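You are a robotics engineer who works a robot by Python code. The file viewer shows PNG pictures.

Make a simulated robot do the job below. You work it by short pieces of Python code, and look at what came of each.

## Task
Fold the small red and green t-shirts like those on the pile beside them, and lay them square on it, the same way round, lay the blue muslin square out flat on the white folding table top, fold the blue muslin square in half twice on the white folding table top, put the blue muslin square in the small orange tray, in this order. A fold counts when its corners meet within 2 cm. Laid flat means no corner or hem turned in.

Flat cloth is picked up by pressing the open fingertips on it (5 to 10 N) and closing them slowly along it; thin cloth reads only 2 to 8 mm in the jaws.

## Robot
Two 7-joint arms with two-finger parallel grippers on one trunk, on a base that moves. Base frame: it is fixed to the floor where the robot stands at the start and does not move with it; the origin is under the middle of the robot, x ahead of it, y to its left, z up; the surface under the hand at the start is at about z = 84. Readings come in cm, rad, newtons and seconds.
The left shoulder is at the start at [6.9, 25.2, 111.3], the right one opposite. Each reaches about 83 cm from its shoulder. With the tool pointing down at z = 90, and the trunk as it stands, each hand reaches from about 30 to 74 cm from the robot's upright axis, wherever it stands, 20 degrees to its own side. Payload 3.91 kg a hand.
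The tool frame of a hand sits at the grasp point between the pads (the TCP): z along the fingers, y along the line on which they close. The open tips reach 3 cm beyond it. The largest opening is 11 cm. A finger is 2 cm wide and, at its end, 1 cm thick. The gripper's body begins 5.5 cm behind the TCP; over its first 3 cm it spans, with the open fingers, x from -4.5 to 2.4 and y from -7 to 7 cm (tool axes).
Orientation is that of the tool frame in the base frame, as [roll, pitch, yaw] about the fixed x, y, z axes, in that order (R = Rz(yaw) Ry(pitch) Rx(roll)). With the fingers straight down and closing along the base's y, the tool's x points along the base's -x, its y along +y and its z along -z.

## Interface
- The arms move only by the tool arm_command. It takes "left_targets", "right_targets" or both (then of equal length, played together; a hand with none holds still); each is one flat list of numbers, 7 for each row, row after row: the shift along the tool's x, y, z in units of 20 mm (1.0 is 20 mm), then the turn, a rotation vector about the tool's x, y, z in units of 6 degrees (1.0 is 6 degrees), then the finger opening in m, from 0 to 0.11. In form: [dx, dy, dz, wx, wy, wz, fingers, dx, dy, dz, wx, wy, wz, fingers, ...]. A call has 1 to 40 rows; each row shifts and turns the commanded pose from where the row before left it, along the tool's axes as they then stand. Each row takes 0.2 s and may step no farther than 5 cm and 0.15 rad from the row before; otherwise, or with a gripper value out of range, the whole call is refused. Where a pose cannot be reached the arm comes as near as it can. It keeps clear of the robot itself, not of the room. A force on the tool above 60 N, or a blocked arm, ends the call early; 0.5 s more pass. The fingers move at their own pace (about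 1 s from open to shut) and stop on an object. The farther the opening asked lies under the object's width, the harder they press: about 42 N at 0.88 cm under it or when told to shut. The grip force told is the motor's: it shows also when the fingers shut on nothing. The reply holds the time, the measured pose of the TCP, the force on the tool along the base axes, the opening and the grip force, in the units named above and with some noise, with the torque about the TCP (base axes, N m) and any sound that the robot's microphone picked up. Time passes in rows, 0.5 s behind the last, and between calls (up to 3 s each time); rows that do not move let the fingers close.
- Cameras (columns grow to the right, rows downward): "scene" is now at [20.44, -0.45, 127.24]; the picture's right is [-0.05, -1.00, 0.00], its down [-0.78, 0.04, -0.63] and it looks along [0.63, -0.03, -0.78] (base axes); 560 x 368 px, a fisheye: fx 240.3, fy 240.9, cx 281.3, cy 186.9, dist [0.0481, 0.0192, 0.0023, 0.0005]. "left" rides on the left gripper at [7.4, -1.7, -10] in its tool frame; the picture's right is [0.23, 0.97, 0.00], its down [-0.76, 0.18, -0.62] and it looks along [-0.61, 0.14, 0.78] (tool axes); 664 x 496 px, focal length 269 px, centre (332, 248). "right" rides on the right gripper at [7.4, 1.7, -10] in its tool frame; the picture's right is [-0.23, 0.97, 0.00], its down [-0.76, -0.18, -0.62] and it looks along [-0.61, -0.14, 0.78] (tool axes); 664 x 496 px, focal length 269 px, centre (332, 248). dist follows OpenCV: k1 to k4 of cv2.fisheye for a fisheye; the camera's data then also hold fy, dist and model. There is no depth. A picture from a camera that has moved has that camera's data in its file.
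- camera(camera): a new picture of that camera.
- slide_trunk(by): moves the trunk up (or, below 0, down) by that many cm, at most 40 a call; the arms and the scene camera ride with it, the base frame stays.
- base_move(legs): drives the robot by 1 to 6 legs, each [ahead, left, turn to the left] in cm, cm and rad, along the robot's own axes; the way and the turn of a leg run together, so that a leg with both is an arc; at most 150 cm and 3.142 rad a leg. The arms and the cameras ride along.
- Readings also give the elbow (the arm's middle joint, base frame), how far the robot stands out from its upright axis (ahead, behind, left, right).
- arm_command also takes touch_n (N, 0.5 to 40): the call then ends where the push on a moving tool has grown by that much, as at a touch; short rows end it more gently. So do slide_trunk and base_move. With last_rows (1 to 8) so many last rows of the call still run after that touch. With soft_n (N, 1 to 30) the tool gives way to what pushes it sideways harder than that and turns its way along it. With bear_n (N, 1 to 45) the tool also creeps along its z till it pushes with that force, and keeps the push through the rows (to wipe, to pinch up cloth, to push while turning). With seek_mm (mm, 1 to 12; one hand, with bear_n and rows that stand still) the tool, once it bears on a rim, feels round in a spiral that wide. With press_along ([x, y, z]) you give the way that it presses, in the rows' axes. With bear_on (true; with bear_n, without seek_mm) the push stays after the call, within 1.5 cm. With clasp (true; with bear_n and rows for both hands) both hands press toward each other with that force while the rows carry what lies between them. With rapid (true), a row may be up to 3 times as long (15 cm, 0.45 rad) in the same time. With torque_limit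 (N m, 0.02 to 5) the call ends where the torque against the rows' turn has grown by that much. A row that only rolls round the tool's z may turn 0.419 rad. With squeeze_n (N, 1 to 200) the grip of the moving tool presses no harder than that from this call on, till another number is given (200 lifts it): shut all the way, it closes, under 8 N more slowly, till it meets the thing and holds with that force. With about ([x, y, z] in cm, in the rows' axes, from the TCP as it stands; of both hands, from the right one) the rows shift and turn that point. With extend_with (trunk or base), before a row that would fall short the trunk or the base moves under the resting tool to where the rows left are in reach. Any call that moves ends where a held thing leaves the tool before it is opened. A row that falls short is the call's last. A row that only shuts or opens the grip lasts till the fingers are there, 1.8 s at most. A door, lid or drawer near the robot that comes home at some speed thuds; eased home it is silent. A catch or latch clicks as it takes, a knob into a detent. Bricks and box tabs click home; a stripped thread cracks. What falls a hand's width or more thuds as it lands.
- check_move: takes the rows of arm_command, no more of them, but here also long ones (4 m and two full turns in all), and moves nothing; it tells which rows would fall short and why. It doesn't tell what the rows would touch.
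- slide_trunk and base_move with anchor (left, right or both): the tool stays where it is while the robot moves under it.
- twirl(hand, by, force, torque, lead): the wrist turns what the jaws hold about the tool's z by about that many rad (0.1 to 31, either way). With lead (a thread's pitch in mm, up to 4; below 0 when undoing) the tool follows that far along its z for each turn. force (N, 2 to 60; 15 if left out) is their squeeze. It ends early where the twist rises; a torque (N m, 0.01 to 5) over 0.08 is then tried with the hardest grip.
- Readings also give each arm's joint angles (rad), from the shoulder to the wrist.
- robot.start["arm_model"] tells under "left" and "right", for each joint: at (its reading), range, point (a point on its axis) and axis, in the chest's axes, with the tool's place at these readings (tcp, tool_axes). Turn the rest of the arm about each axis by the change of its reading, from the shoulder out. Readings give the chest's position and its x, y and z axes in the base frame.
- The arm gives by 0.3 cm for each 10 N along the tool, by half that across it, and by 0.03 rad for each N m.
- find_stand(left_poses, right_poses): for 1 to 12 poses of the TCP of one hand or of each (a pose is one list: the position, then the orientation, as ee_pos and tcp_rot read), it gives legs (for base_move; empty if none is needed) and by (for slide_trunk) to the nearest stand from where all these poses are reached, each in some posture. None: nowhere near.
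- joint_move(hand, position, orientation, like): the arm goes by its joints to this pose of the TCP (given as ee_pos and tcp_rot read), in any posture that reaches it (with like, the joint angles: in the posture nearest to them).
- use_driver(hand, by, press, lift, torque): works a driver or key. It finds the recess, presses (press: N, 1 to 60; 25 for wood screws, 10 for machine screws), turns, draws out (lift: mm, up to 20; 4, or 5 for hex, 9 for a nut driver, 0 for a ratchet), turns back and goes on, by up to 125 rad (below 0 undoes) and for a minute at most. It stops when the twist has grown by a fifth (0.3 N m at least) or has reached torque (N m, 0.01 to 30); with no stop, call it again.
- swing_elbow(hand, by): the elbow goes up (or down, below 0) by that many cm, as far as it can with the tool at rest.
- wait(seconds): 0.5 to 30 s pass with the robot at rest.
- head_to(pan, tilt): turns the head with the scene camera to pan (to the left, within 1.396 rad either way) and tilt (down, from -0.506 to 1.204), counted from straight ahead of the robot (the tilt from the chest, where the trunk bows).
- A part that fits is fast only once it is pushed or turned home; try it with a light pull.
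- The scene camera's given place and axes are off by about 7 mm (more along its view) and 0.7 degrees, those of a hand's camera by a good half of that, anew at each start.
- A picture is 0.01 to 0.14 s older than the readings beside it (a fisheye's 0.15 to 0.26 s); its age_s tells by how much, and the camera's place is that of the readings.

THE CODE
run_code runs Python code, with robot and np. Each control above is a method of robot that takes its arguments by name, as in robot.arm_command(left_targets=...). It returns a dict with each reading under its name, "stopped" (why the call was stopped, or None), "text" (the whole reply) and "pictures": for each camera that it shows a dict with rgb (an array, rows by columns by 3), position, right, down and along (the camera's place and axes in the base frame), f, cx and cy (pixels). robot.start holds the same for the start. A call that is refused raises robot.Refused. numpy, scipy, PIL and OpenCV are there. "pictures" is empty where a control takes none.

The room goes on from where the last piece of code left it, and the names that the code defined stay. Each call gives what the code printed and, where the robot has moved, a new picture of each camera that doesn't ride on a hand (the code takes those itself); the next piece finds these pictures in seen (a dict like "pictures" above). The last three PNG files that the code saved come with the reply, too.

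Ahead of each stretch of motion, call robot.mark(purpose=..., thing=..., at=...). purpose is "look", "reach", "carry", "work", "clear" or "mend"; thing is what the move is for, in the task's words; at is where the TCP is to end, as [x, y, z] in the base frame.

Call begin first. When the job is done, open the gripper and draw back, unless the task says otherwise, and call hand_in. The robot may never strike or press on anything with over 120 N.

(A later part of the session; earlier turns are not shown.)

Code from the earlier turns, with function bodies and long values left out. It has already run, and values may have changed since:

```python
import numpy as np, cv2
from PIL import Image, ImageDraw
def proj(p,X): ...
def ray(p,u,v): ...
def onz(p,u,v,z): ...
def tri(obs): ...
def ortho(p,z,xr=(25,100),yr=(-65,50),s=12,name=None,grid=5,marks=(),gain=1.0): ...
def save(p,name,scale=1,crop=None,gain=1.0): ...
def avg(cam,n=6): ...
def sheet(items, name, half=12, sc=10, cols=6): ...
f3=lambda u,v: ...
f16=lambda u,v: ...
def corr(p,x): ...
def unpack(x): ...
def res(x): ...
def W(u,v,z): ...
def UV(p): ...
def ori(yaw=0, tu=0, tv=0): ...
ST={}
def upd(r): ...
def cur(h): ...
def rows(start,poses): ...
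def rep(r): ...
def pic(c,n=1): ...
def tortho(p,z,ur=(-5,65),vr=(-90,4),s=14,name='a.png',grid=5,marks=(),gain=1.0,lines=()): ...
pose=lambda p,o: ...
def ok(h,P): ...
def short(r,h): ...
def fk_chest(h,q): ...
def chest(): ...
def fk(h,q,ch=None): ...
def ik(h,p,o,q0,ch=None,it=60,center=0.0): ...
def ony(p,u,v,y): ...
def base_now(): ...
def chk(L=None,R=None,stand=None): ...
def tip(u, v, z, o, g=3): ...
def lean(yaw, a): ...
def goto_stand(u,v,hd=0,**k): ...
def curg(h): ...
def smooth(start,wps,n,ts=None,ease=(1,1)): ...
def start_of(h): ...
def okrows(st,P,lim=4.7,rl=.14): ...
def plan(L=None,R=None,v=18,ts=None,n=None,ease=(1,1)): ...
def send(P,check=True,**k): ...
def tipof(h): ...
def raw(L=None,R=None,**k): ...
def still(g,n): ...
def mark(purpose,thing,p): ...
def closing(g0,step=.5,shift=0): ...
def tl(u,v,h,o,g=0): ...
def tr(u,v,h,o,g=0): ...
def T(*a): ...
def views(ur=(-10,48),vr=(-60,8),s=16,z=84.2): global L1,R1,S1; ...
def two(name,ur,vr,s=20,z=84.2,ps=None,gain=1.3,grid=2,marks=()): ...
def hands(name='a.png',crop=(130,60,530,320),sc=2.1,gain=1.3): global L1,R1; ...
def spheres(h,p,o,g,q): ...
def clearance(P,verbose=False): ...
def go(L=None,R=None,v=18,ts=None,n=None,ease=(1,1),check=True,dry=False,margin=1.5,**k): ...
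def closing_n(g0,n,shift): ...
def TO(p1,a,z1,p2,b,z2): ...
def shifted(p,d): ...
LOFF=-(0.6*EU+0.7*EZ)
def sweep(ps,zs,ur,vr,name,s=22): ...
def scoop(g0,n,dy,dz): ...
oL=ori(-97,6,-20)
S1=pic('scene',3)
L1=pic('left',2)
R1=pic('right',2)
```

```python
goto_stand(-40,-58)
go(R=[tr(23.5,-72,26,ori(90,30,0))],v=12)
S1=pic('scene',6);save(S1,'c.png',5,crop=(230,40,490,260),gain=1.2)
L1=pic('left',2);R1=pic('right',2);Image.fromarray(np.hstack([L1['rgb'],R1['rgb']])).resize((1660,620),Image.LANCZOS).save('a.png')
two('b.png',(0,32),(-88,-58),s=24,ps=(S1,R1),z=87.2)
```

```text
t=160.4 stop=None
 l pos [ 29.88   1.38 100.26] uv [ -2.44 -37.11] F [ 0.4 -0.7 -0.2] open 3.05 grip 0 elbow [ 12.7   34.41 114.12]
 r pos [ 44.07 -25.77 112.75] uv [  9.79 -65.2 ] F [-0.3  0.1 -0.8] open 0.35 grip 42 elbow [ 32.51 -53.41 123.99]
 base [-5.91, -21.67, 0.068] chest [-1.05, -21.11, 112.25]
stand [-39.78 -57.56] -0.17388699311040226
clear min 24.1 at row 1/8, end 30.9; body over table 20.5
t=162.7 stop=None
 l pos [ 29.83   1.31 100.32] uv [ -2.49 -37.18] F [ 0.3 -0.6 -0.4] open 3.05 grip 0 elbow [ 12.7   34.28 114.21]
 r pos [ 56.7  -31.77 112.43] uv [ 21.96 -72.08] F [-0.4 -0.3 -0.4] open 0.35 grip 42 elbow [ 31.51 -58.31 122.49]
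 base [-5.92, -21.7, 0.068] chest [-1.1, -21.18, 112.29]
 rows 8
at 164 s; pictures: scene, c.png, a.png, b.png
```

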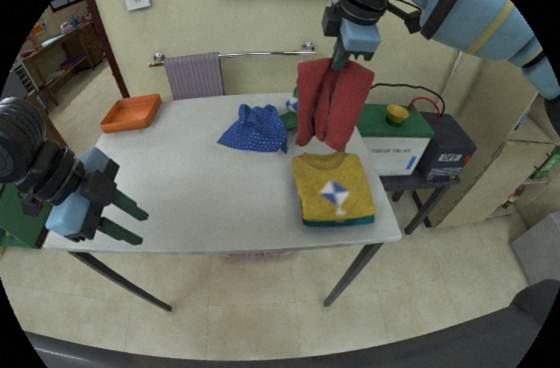

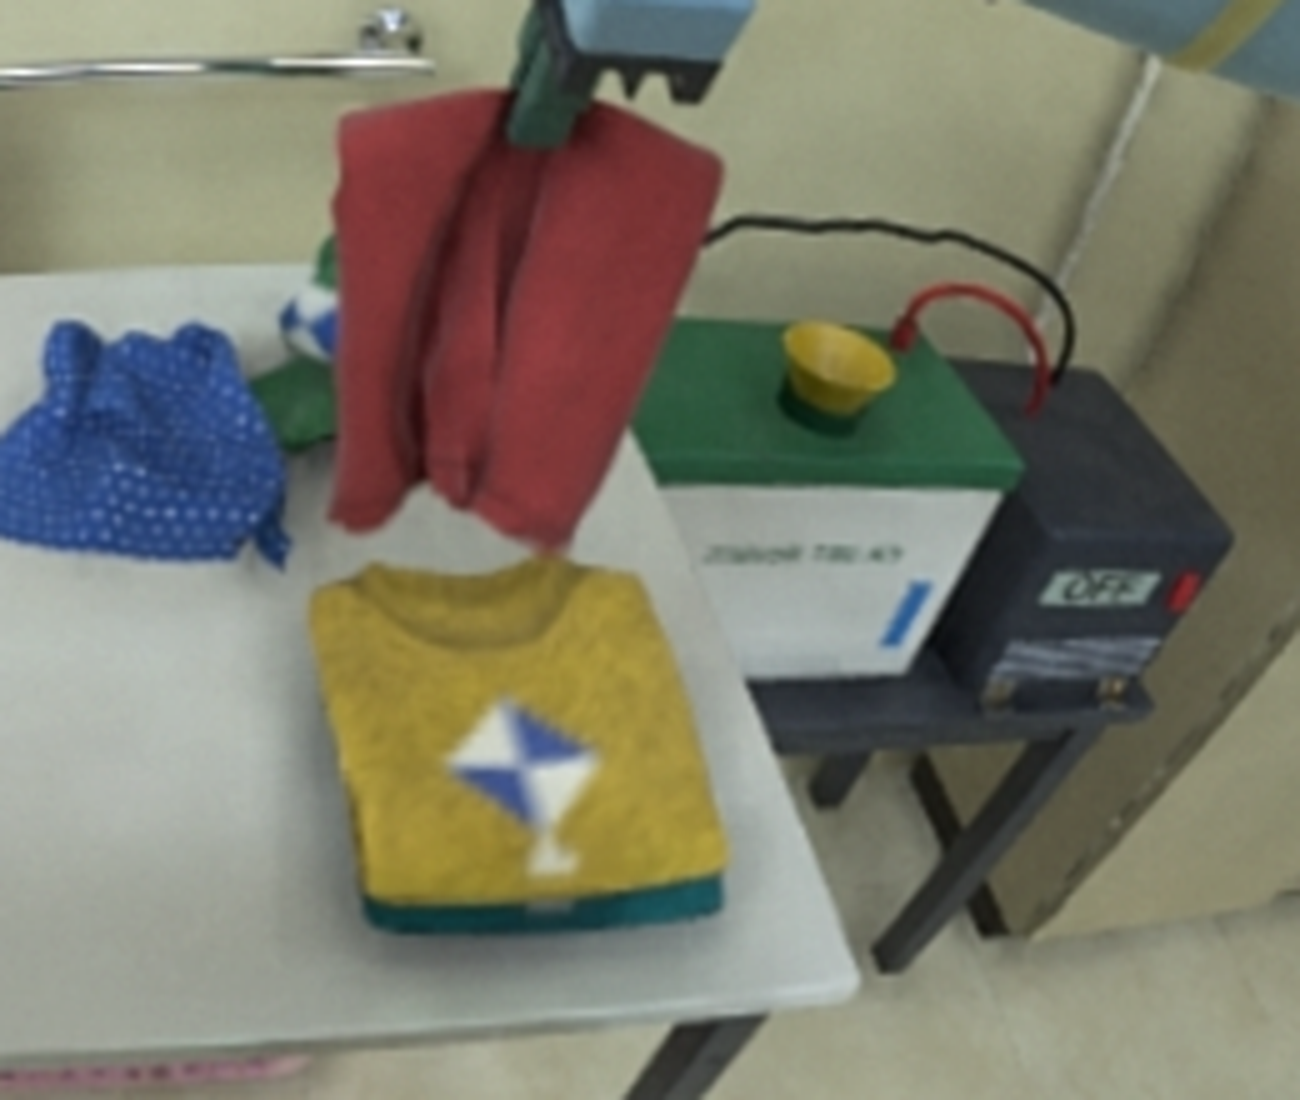

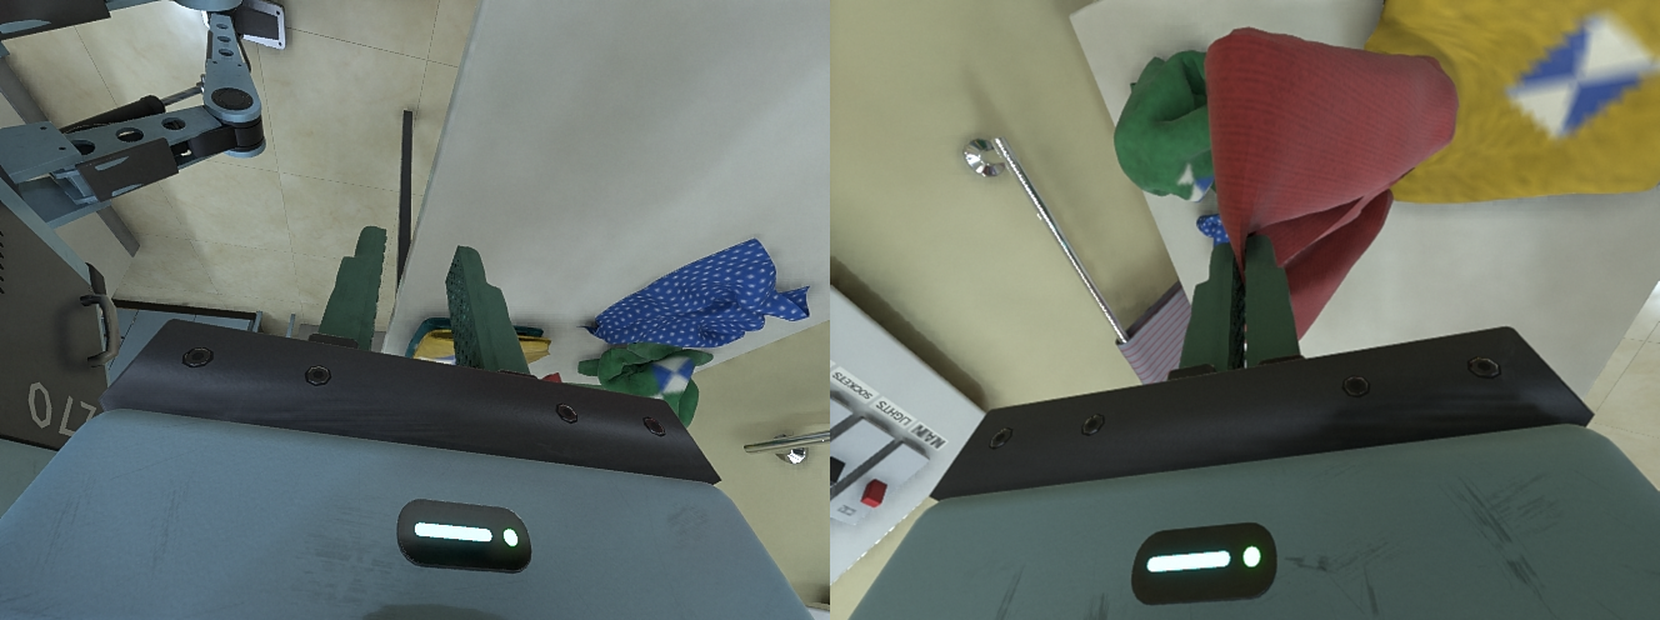

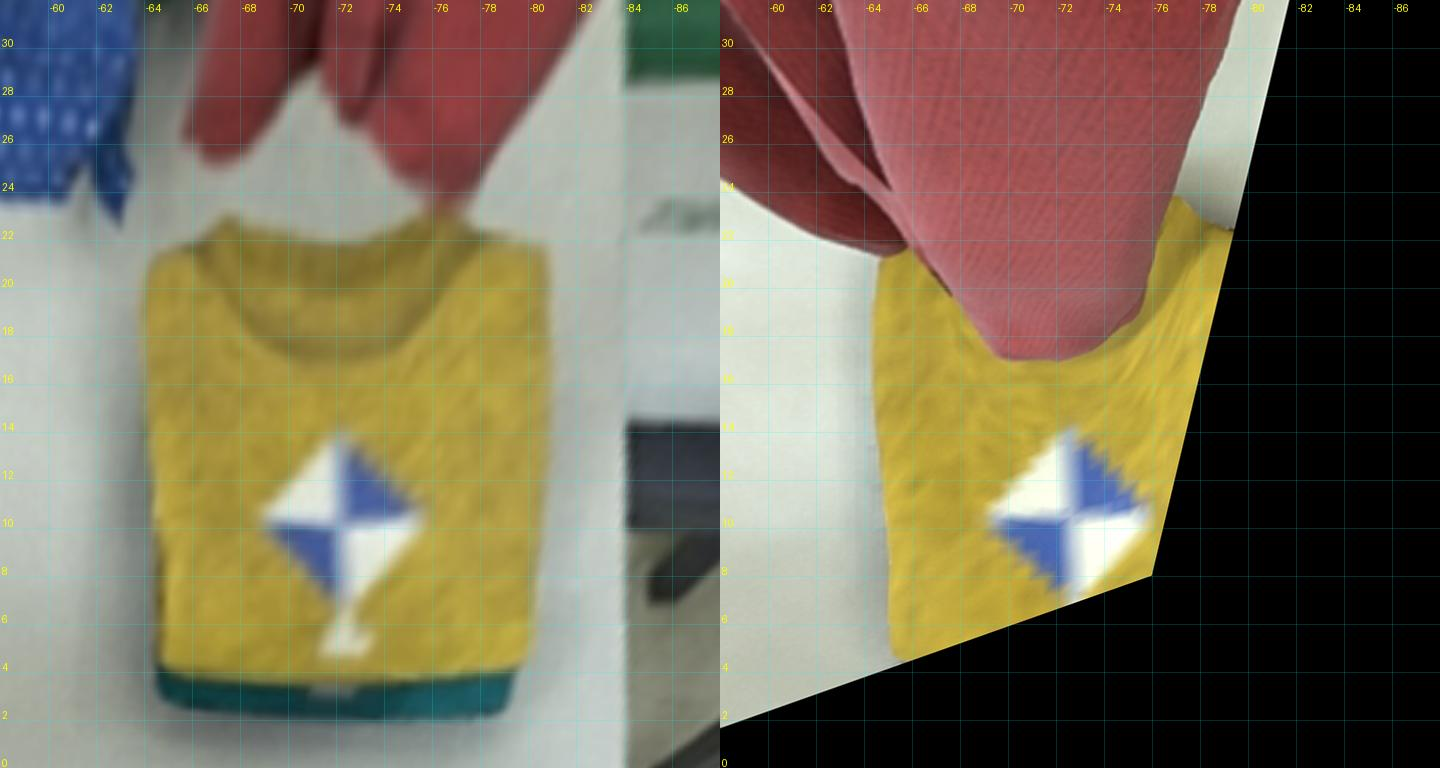

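```python
vp=-72.3
mark('carry','red t-shirt',tr(5.8,vp,5.3,ori(90,38,0)))
go(R=[tr(25.3,vp,24.3,ori(90,12,0)),tr(23,vp,22.2,ori(90,10,0)),tr(19.5,vp,20,ori(90,12,0)),tr(16,vp,17.2,ori(90,16,0))],v=9)
S1=pic('scene',6);save(S1,'c.png',6,crop=(260,80,420,240),gain=1.2)
L1=pic('left',2);R1=pic('right',2);save(L1,'a.png',7,crop=(300,230,520,340),gain=1.3);save(R1,'b.png',1.6)
```

```text
clear min 28.8 at row 13/13, end 28.8; body over table 20.5
t=166.9 stop=None
 l pos [ 29.83   1.31 100.31] uv [ -2.49 -37.18] F [ 0.2 -0.7 -0.3] open 3.05 grip 0 elbow [ 12.71  34.28 114.1 ]
 r pos [ 49.93 -32.44 103.87] uv [ 15.16 -72.27] F [-0.1 -0.3 -0.4] open 0.35 grip 42 elbow [ 31.61 -60.51 119.3 ]
 base [-5.92, -21.7, 0.068] chest [-1.09, -21.18, 112.25]
 rows 13
at 167 s; pictures: scene, c.png, a.png, b.png
```

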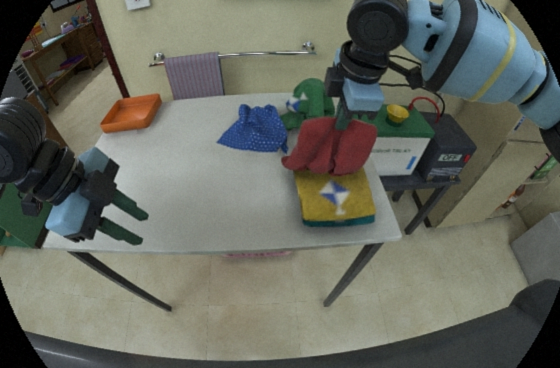

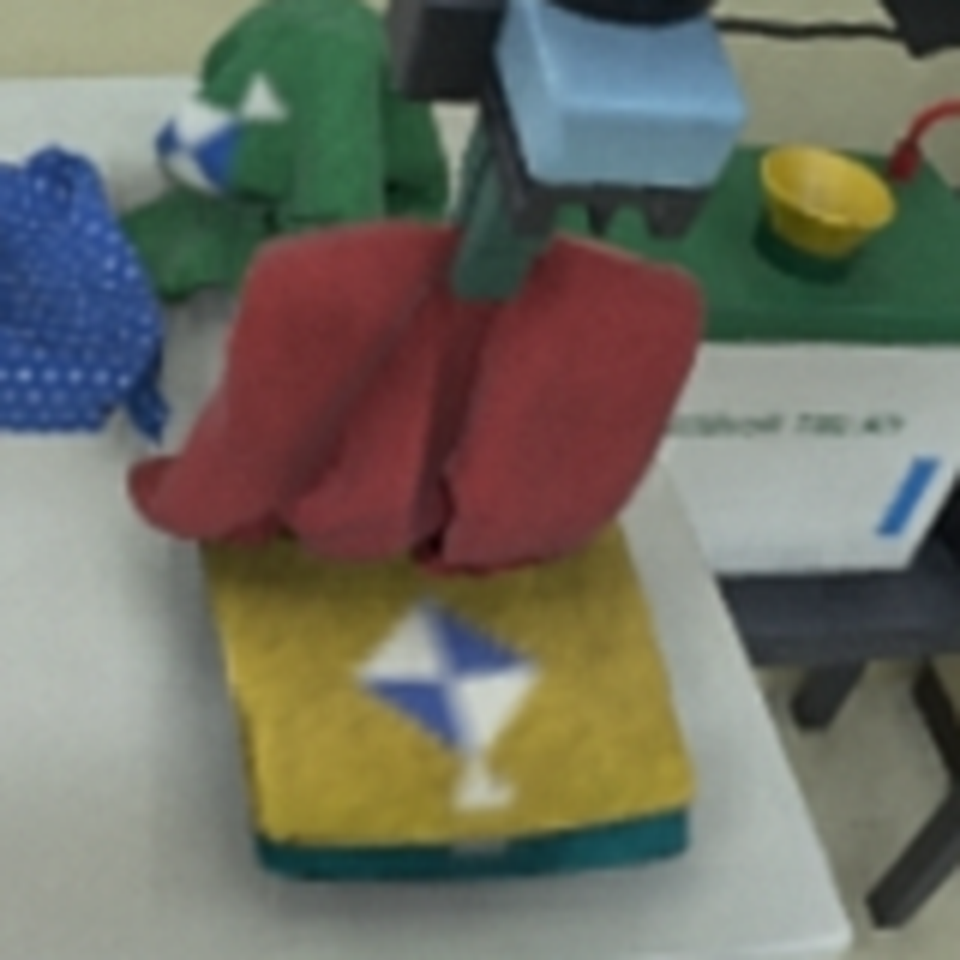

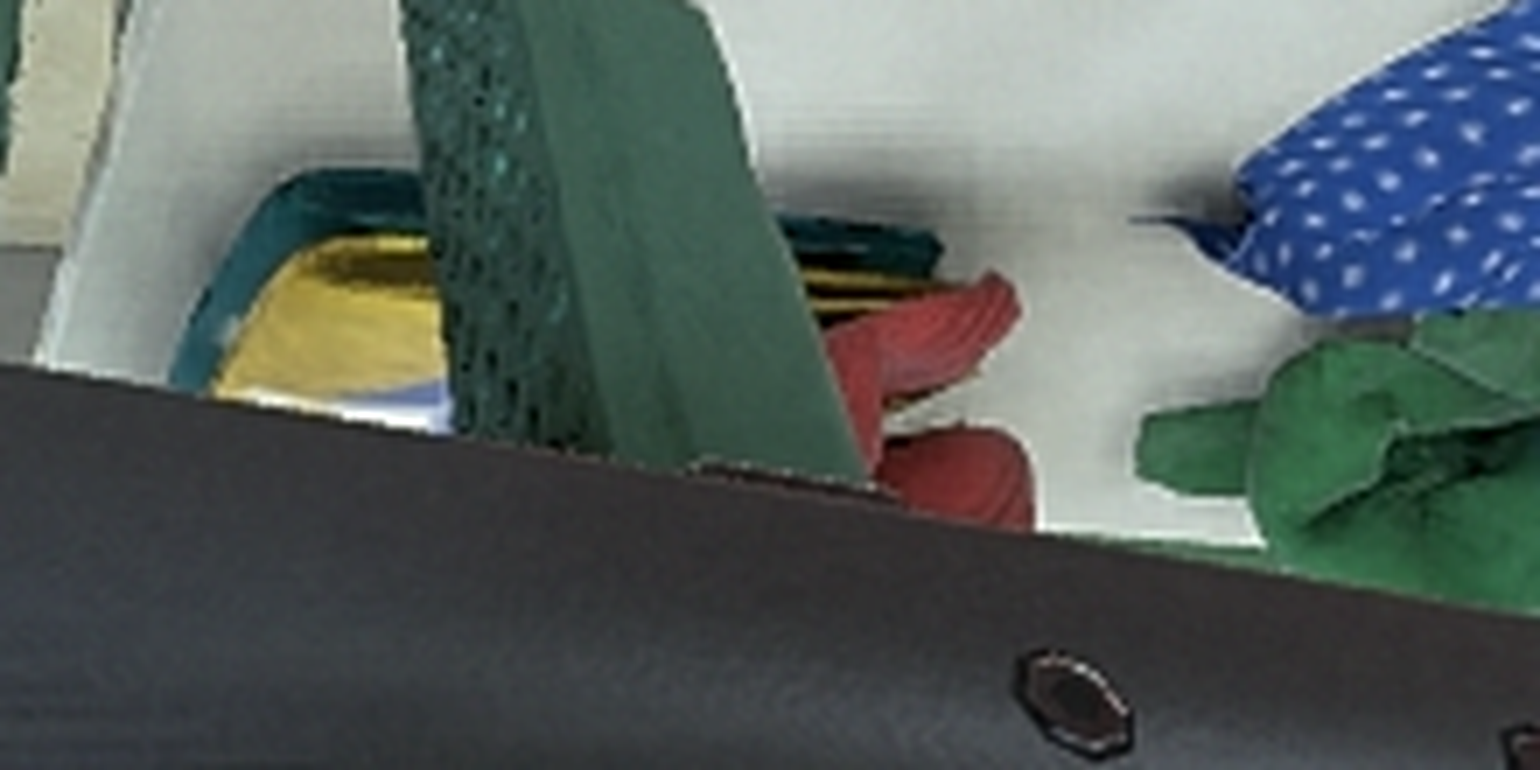

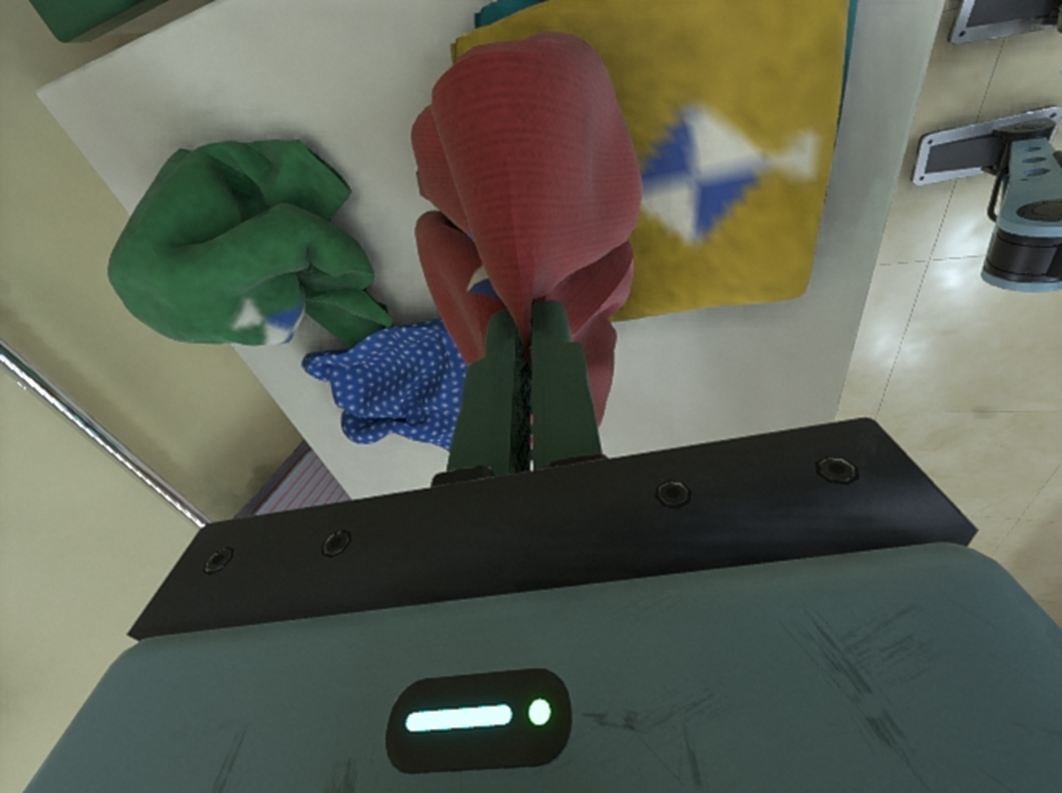

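```python
go(R=[tr(11.5,vp,13.5,ori(90,22,0)),tr(7.6,vp-.2,8.8,ori(90,31,0)),tr(5.8,vp-.3,5.8,ori(90,36,0))],v=9)
S1=pic('scene',6);save(S1,'c.png',6,crop=(260,100,420,260),gain=1.2)
L1=pic('left',2);R1=pic('right',2);save(L1,'a.png',7,crop=(300,230,520,340),gain=1.3);save(R1,'b.png',1.6,gain=1.2)
```

```text
clear min 28.1 at row 4/11, end 28.4; body over table 8.8
t=169.6 stop=None
 l pos [ 29.83   1.31 100.32] uv [ -2.49 -37.18] F [ 0.5 -0.7 -0.4] open 3.05 grip 0 elbow [ 12.7  34.3 114.2]
 r pos [ 38.88 -33.53  92.02] uv [  4.06 -72.57] F [-0.1 -0.4 -0.2] open 0.35 grip 42 elbow [ 30.3  -64.5  113.21]
 base [-5.92, -21.7, 0.068] chest [-1.1, -21.18, 112.3]
 rows 11
at 170 s; pictures: scene, c.png, a.png, b.png
```

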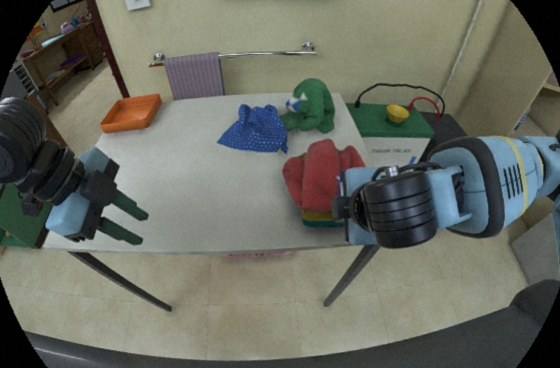

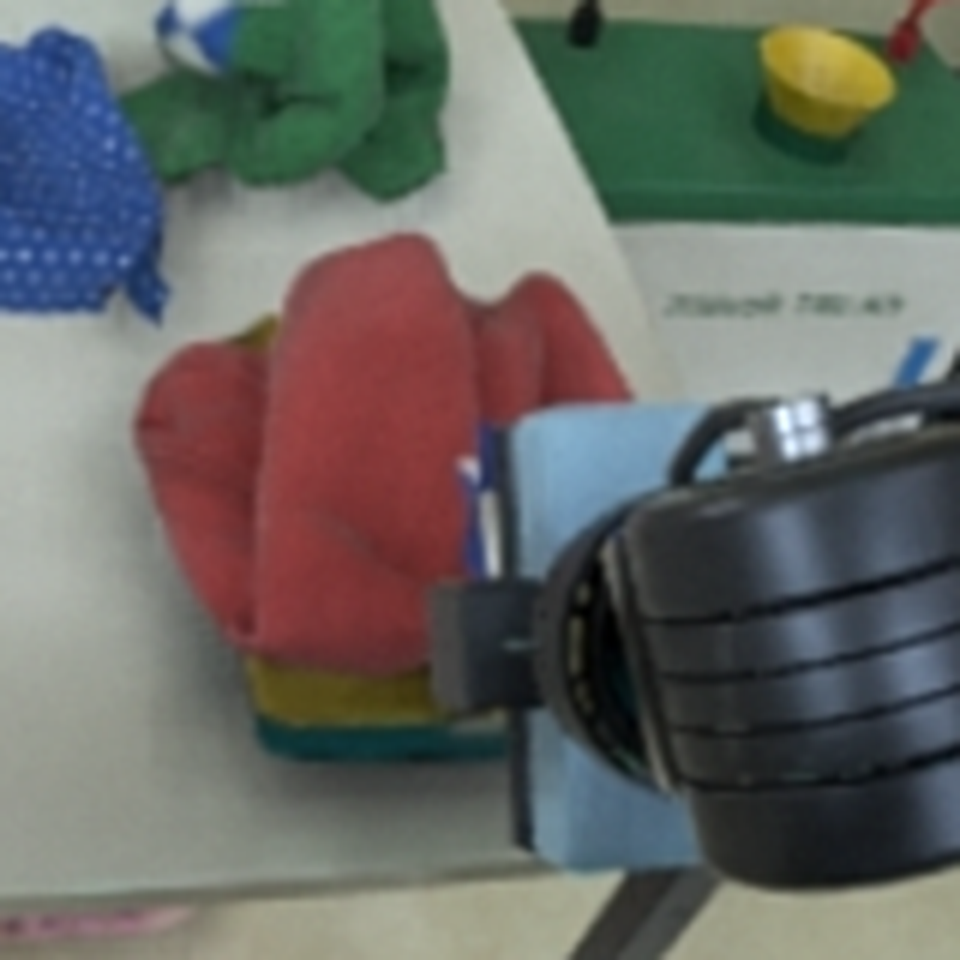

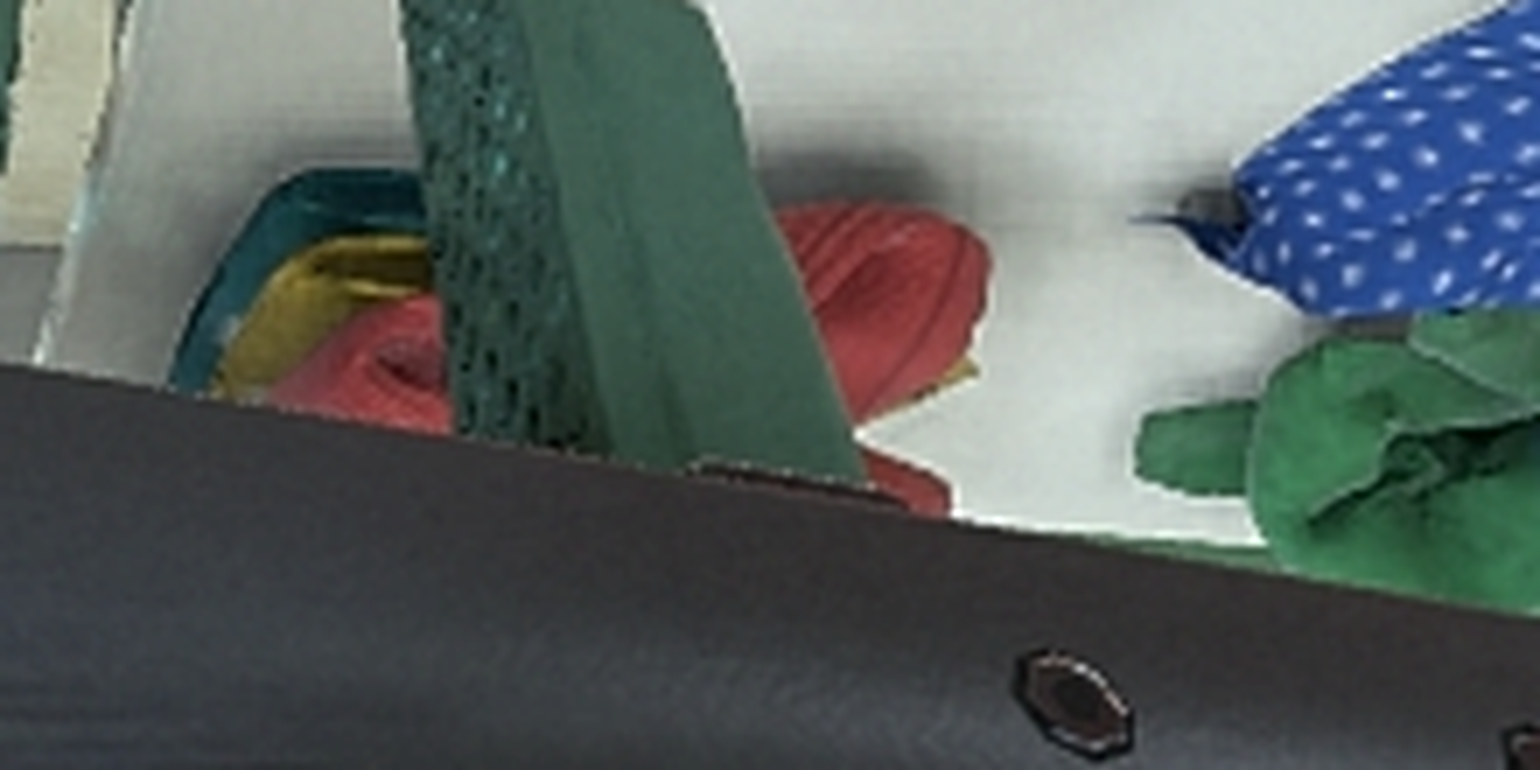

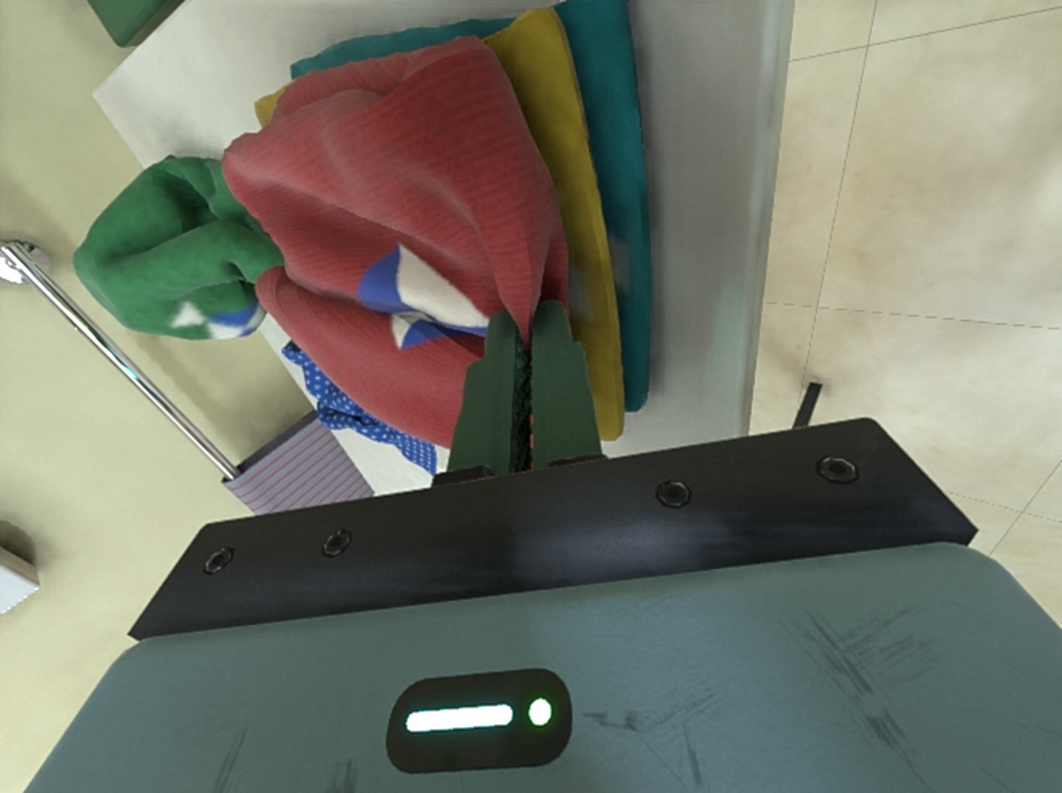

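```python
mark('mend','red t-shirt',tr(17,-66,27,ori(90,0,0)))
go(R=[tr(8,vp,10,ori(90,28,0)),tr(13,vp,18,ori(90,14,0)),tr(17,vp+.5,25,ori(90,3,0)),tr(16,-66,27.5,ori(90,-3,0))],v=13)
S1=pic('scene',6);save(S1,'c.png',5,crop=(200,30,430,260),gain=1.2)
L1=pic('left',2);R1=pic('right',2);save(R1,'b.png',1.6,gain=1.2)
```

```text
clear min 26.5 at row 16/16, end 26.5; body over table 9.6
t=173.3 stop=None
 l pos [ 29.83   1.3  100.33] uv [ -2.5  -37.19] F [ 0.4 -0.6 -0.2] open 3.05 grip 0 elbow [ 12.7  34.3 114.2]
 r pos [ 50.49 -26.13 114.26] uv [ 16.17 -66.01] F [-0.2 -0.3 -0.8] open 0.35 grip 42 elbow [ 33.2  -49.21 123.98]
 base [-5.92, -21.7, 0.068] chest [-1.09, -21.18, 112.19]
 rows 16
at 175 s; pictures: scene, c.png, b.png
```

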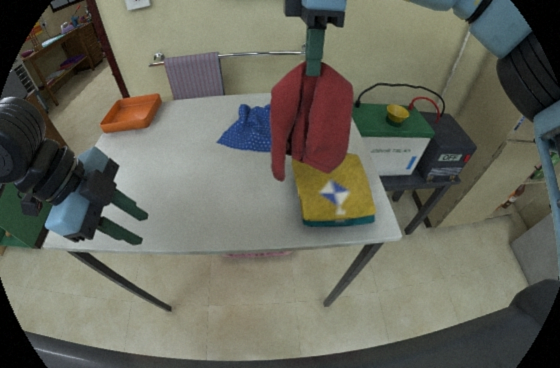

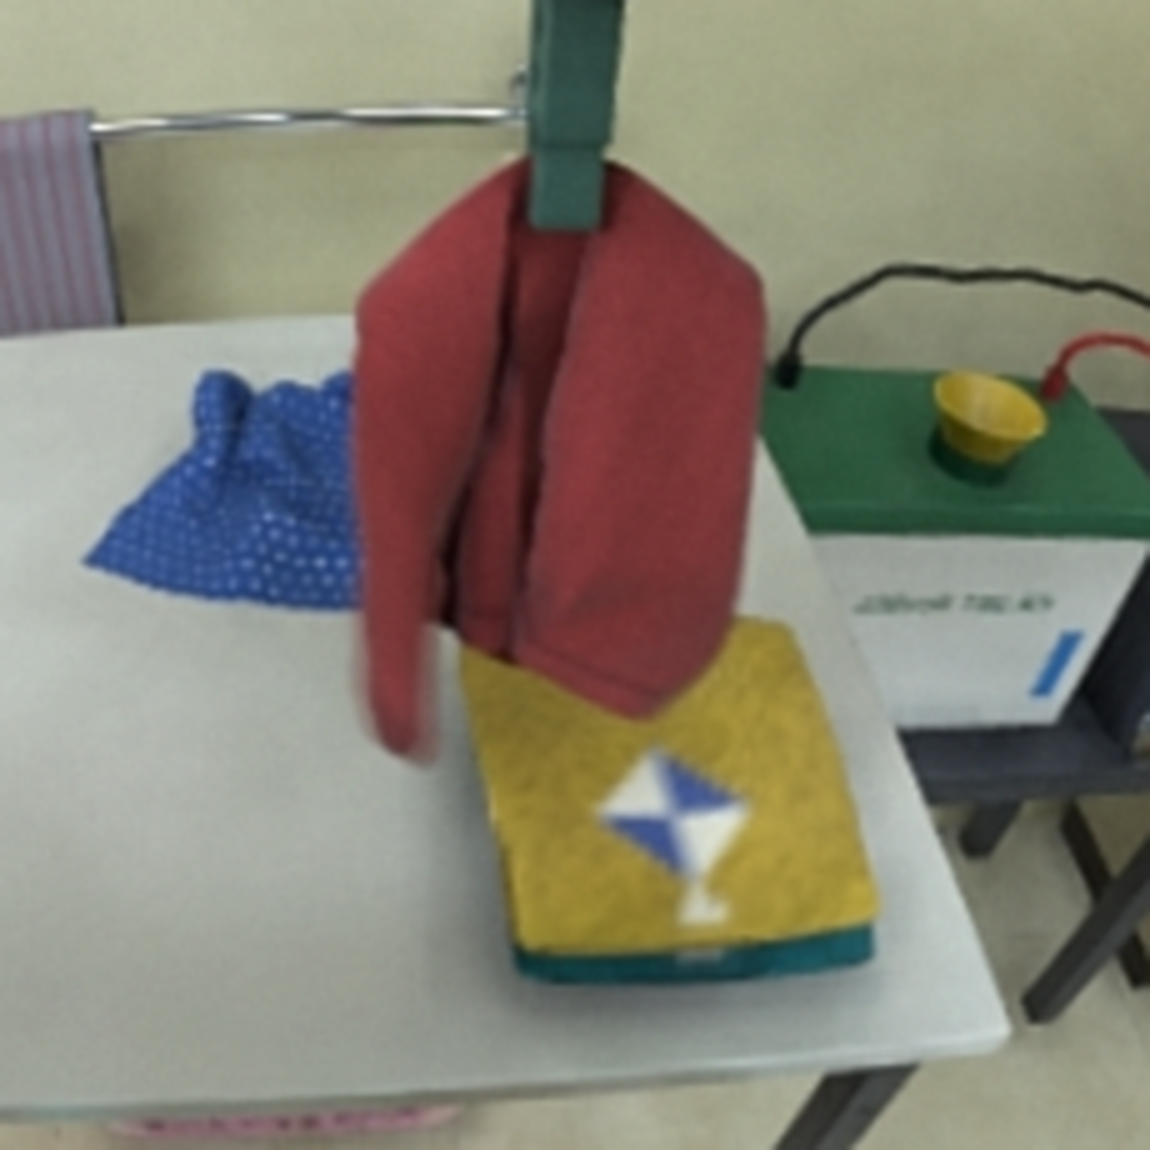

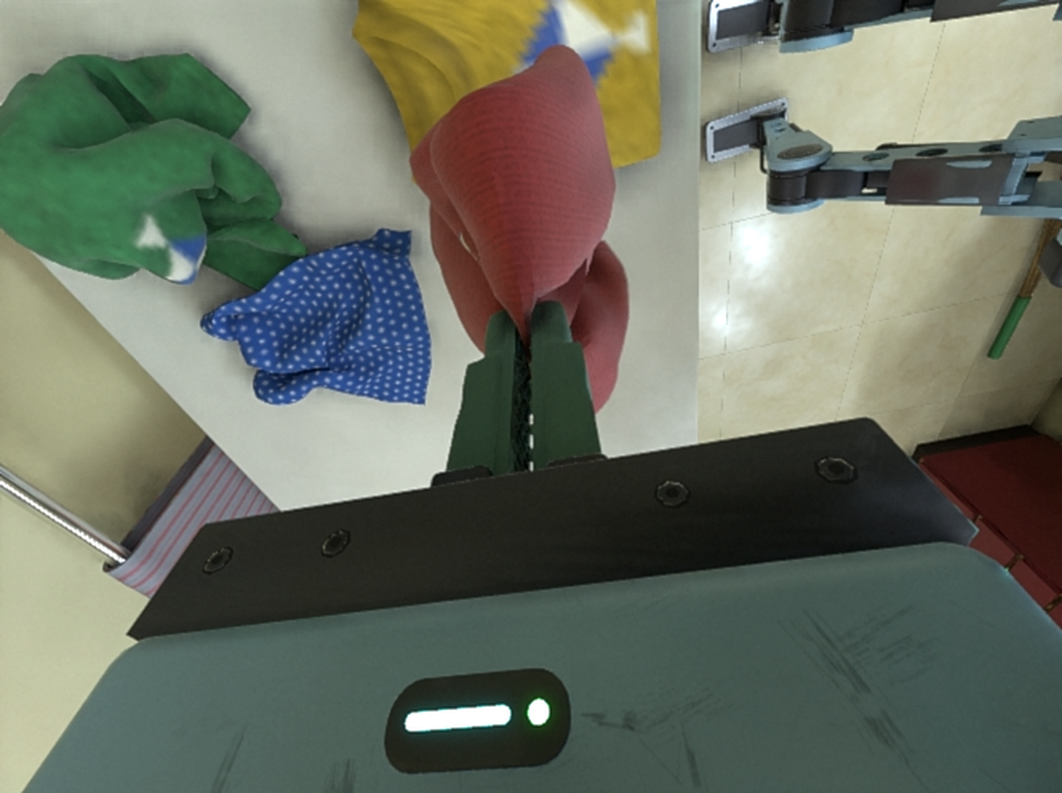

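```python
mark('mend','red t-shirt',tr(28,-33,1.6,ori(90,-10,5)))
goto_stand(-32,-30)
a=dict(R=[tr(10,-36,25,ori(90,-3,8)),tr(1,-34,21,ori(90,-8,10)),tr(1.5,-33.5,15.5,ori(90,-10,10)),tr(10,-33,10.5,ori(90,-15,8)),tr(20,-33,4.5,ori(90,-15,8)),tr(27.5,-33,1.7,ori(90,-10,10))],v=15)
go(**a)
views(ur=(0,34),vr=(-50,-16),s=26,z=85.3)
```

```text
t=177.7 stop=None
 l pos [ 35.46  29.06 100.33] uv [ 5.09 -9.9 ] F [ 0.5 -0.6 -0.4] open 3.05 grip 0 elbow [ 18.3   62.13 114.2 ]
 r pos [ 56.23   1.63 114.24] uv [ 23.86 -38.73] F [-0.4 -0.7 -0.6] open 0.35 grip 42 elbow [ 38.9  -21.4  124.02]
 base [-0.67, 6.35, 0.073] chest [4.59, 6.51, 112.2]
stand [-32.56 -29.98] 0.11259190445500881
clear min 17.8 at row 17/26, end 24.1; body over table 8.4
t=183.5 stop=None
 l pos [ 35.48  29.15 100.32] uv [ 5.12 -9.81] F [ 0.3 -0.7 -0.2] open 3.05 grip 0 elbow [ 18.31  62.2  114.21]
 r pos [60.03  7.22 88.42] uv [ 28.05 -33.43] F [-0.3 -0.3  0.1] open 0.35 grip 42 elbow [ 41.61 -17.31 109.91]
 base [-0.66, 6.38, 0.073] chest [4.61, 6.61, 112.22]
 rows 26
at 184 s; pictures: scene, d.png, a.png
```

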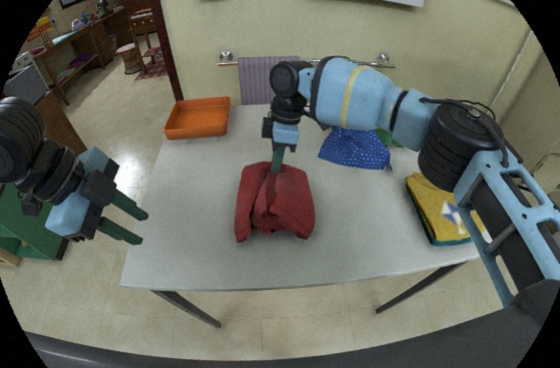

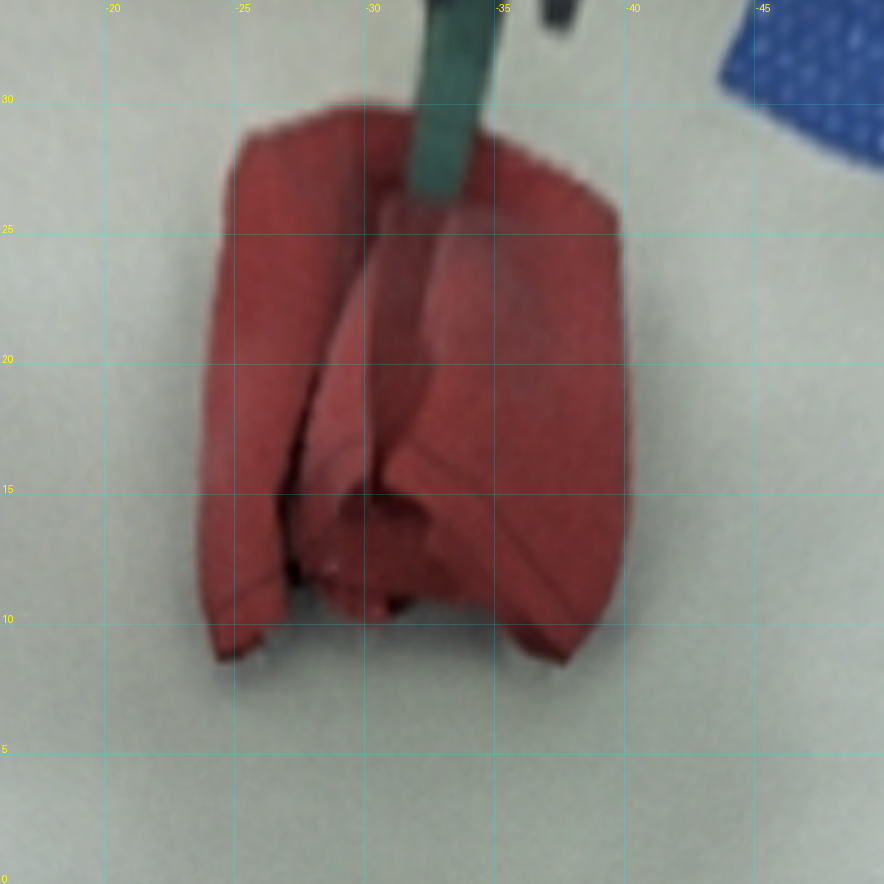

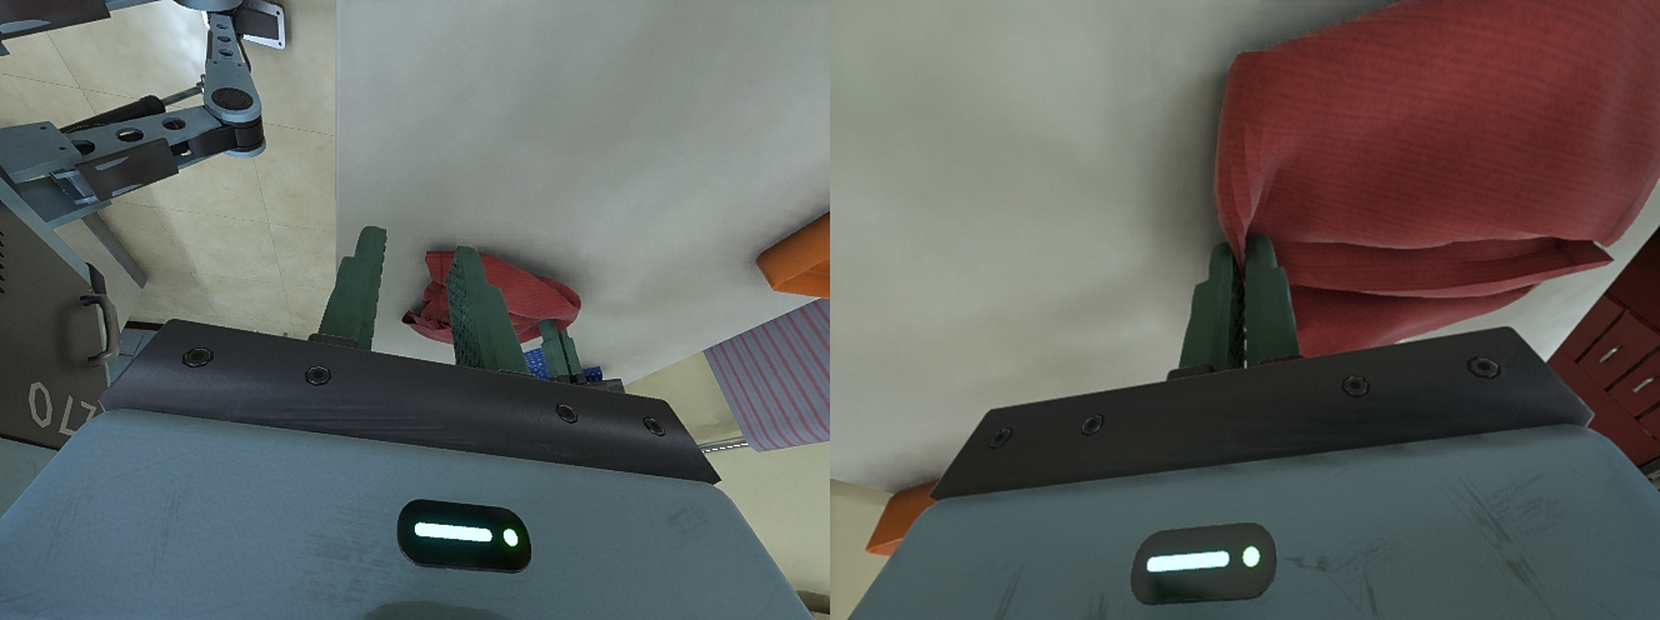

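```python
mark('mend','red t-shirt',tr(10,-38,10,ori(90,5,20)))
go(R=[tr(27.5,-33,1.9,ori(90,-10,10),3),tr(27.5,-33.3,5,ori(90,-10,10),4),tr(20,-38,12,ori(90,0,16),4),tr(10,-40,10,ori(90,10,20),4)],
   L=[tl(5.5,-11,13,ori(-92,4,-20),3),tl(6,-12,13,ori(-92,4,-20),3),tl(8,-18,12,ori(-90,6,-20),4),tl(10,-22,10,ori(-90,10,-20),4)],ts=[2,3.2,6,9],v=20)
views(ur=(0,34),vr=(-50,-16),s=26,z=85.3)
S1=pic('scene',10);tortho(S1,85.8,ur=(4,34),vr=(-46,-16),s=30,name='d.png',gain=1.8,grid=2)
hands(crop=(150,20,550,300),gain=1.5)
```

```text
clear min 15.5 at row 14/14, end 15.5; body over table 8.5
t=187.1 stop=None
 l pos [40.61 18.36 97.3 ] uv [  9.47 -20.93] F [ 0.5 -0.9 -0.5] open 4.05 grip 0 elbow [ 29.    54.41 114.49]
 r pos [42.   -1.66 96.6 ] uv [  9.43 -41.  ] F [-0.1 -0.1 -0.4] open 3.83 grip 0 elbow [ 34.39 -38.82 114.89]
 base [-0.66, 6.38, 0.073] chest [4.62, 6.64, 112.15]
 rows 14
at 187 s; pictures: scene, d.png, a.png
```

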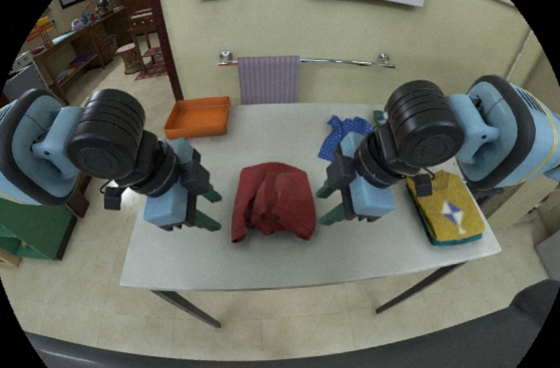

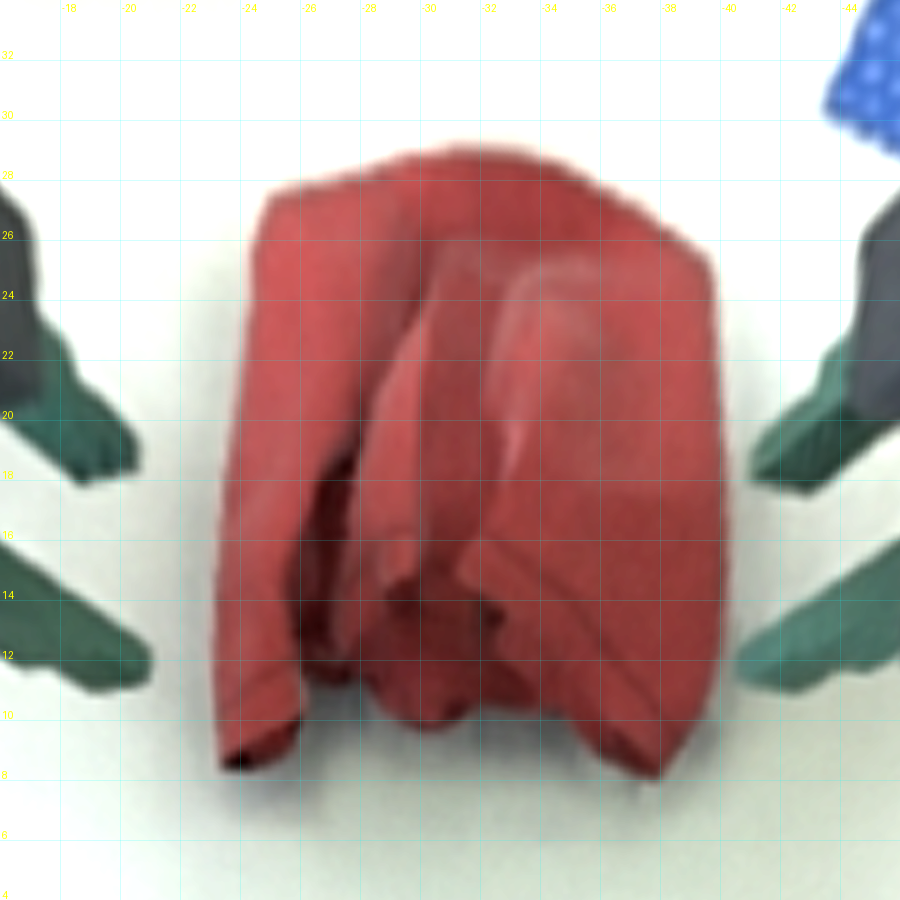

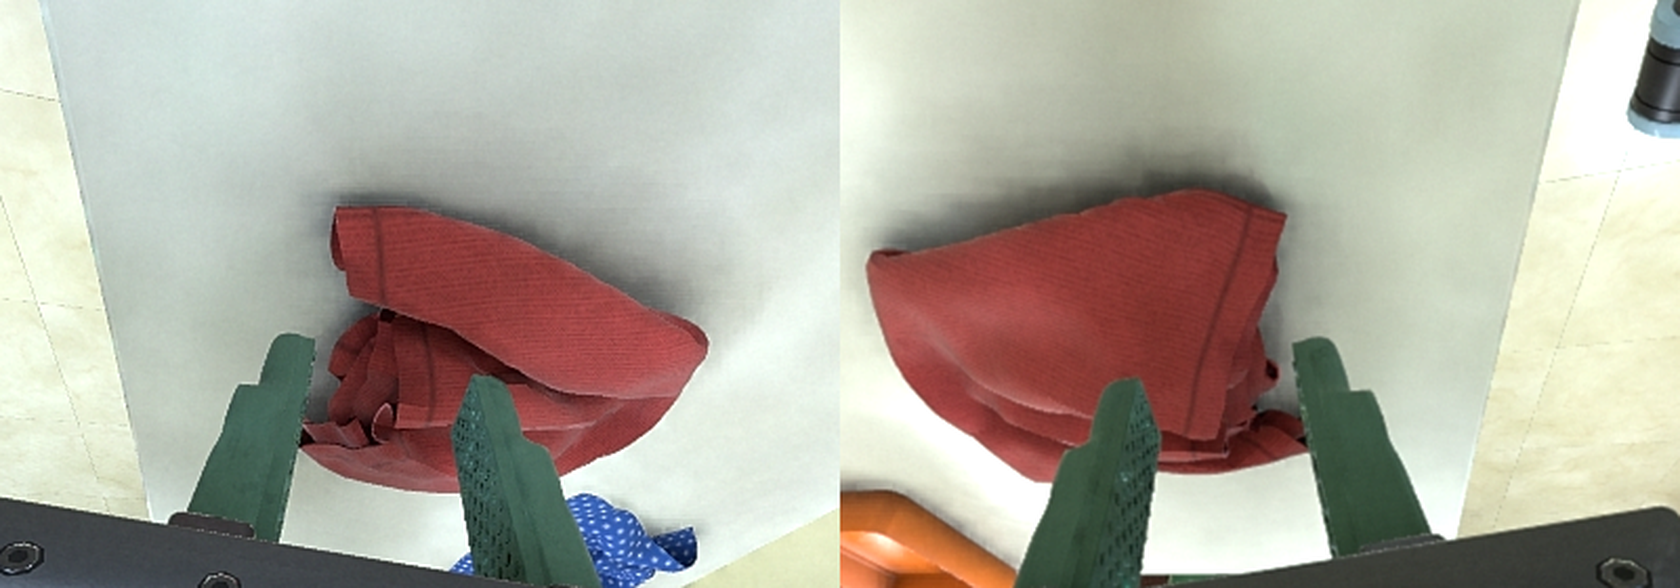

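```python
Ls=shifted(L1,LOFF)
def PS(uv,z,p=None): p=p or S1; return (p,*proj(p,W(*uv,z)))
print('L corner',T((Ls,337/2.1+150,207/2.1+20),PS((8.4,-23.4),85.8)))
print('L inner',T((Ls,349/2.1+150,296/2.1+20),PS((10.1,-26.1),85.8)))
print('R corner',T((R1,445/2.1+150,213/2.1+20),PS((8.1,-37.8),85.8)))
print('R ridge',T((R1,380/2.1+150,440/2.1+20),PS((14.7,-31.3),85.8)))
sweep((Ls,S1,R1),(84.6,86.2),(4,22),(-43,-19),'a.png',s=23)
print(ST['left_joint angles'],ST['right_joint angles'])
```

```text
L corner (array([  8.77, -23.19,  84.82]), array([0.11, 0.11]))
L inner (array([  9.79, -26.1 ,  86.04]), array([0.16, 0.16]))
R corner (array([  8.79, -38.16,  83.97]), array([0.2, 0.2]))
R ridge (array([ 12.48, -31.27,  89.1 ]), array([0.07, 0.07]))
[2.204, 0.756, -1.587, 2.238, 1.543, -1.208, -0.065] [2.232, 0.82, -1.641, 2.265, 1.543, -1.171, -0.099]
at 187 s; pictures: a.png
```

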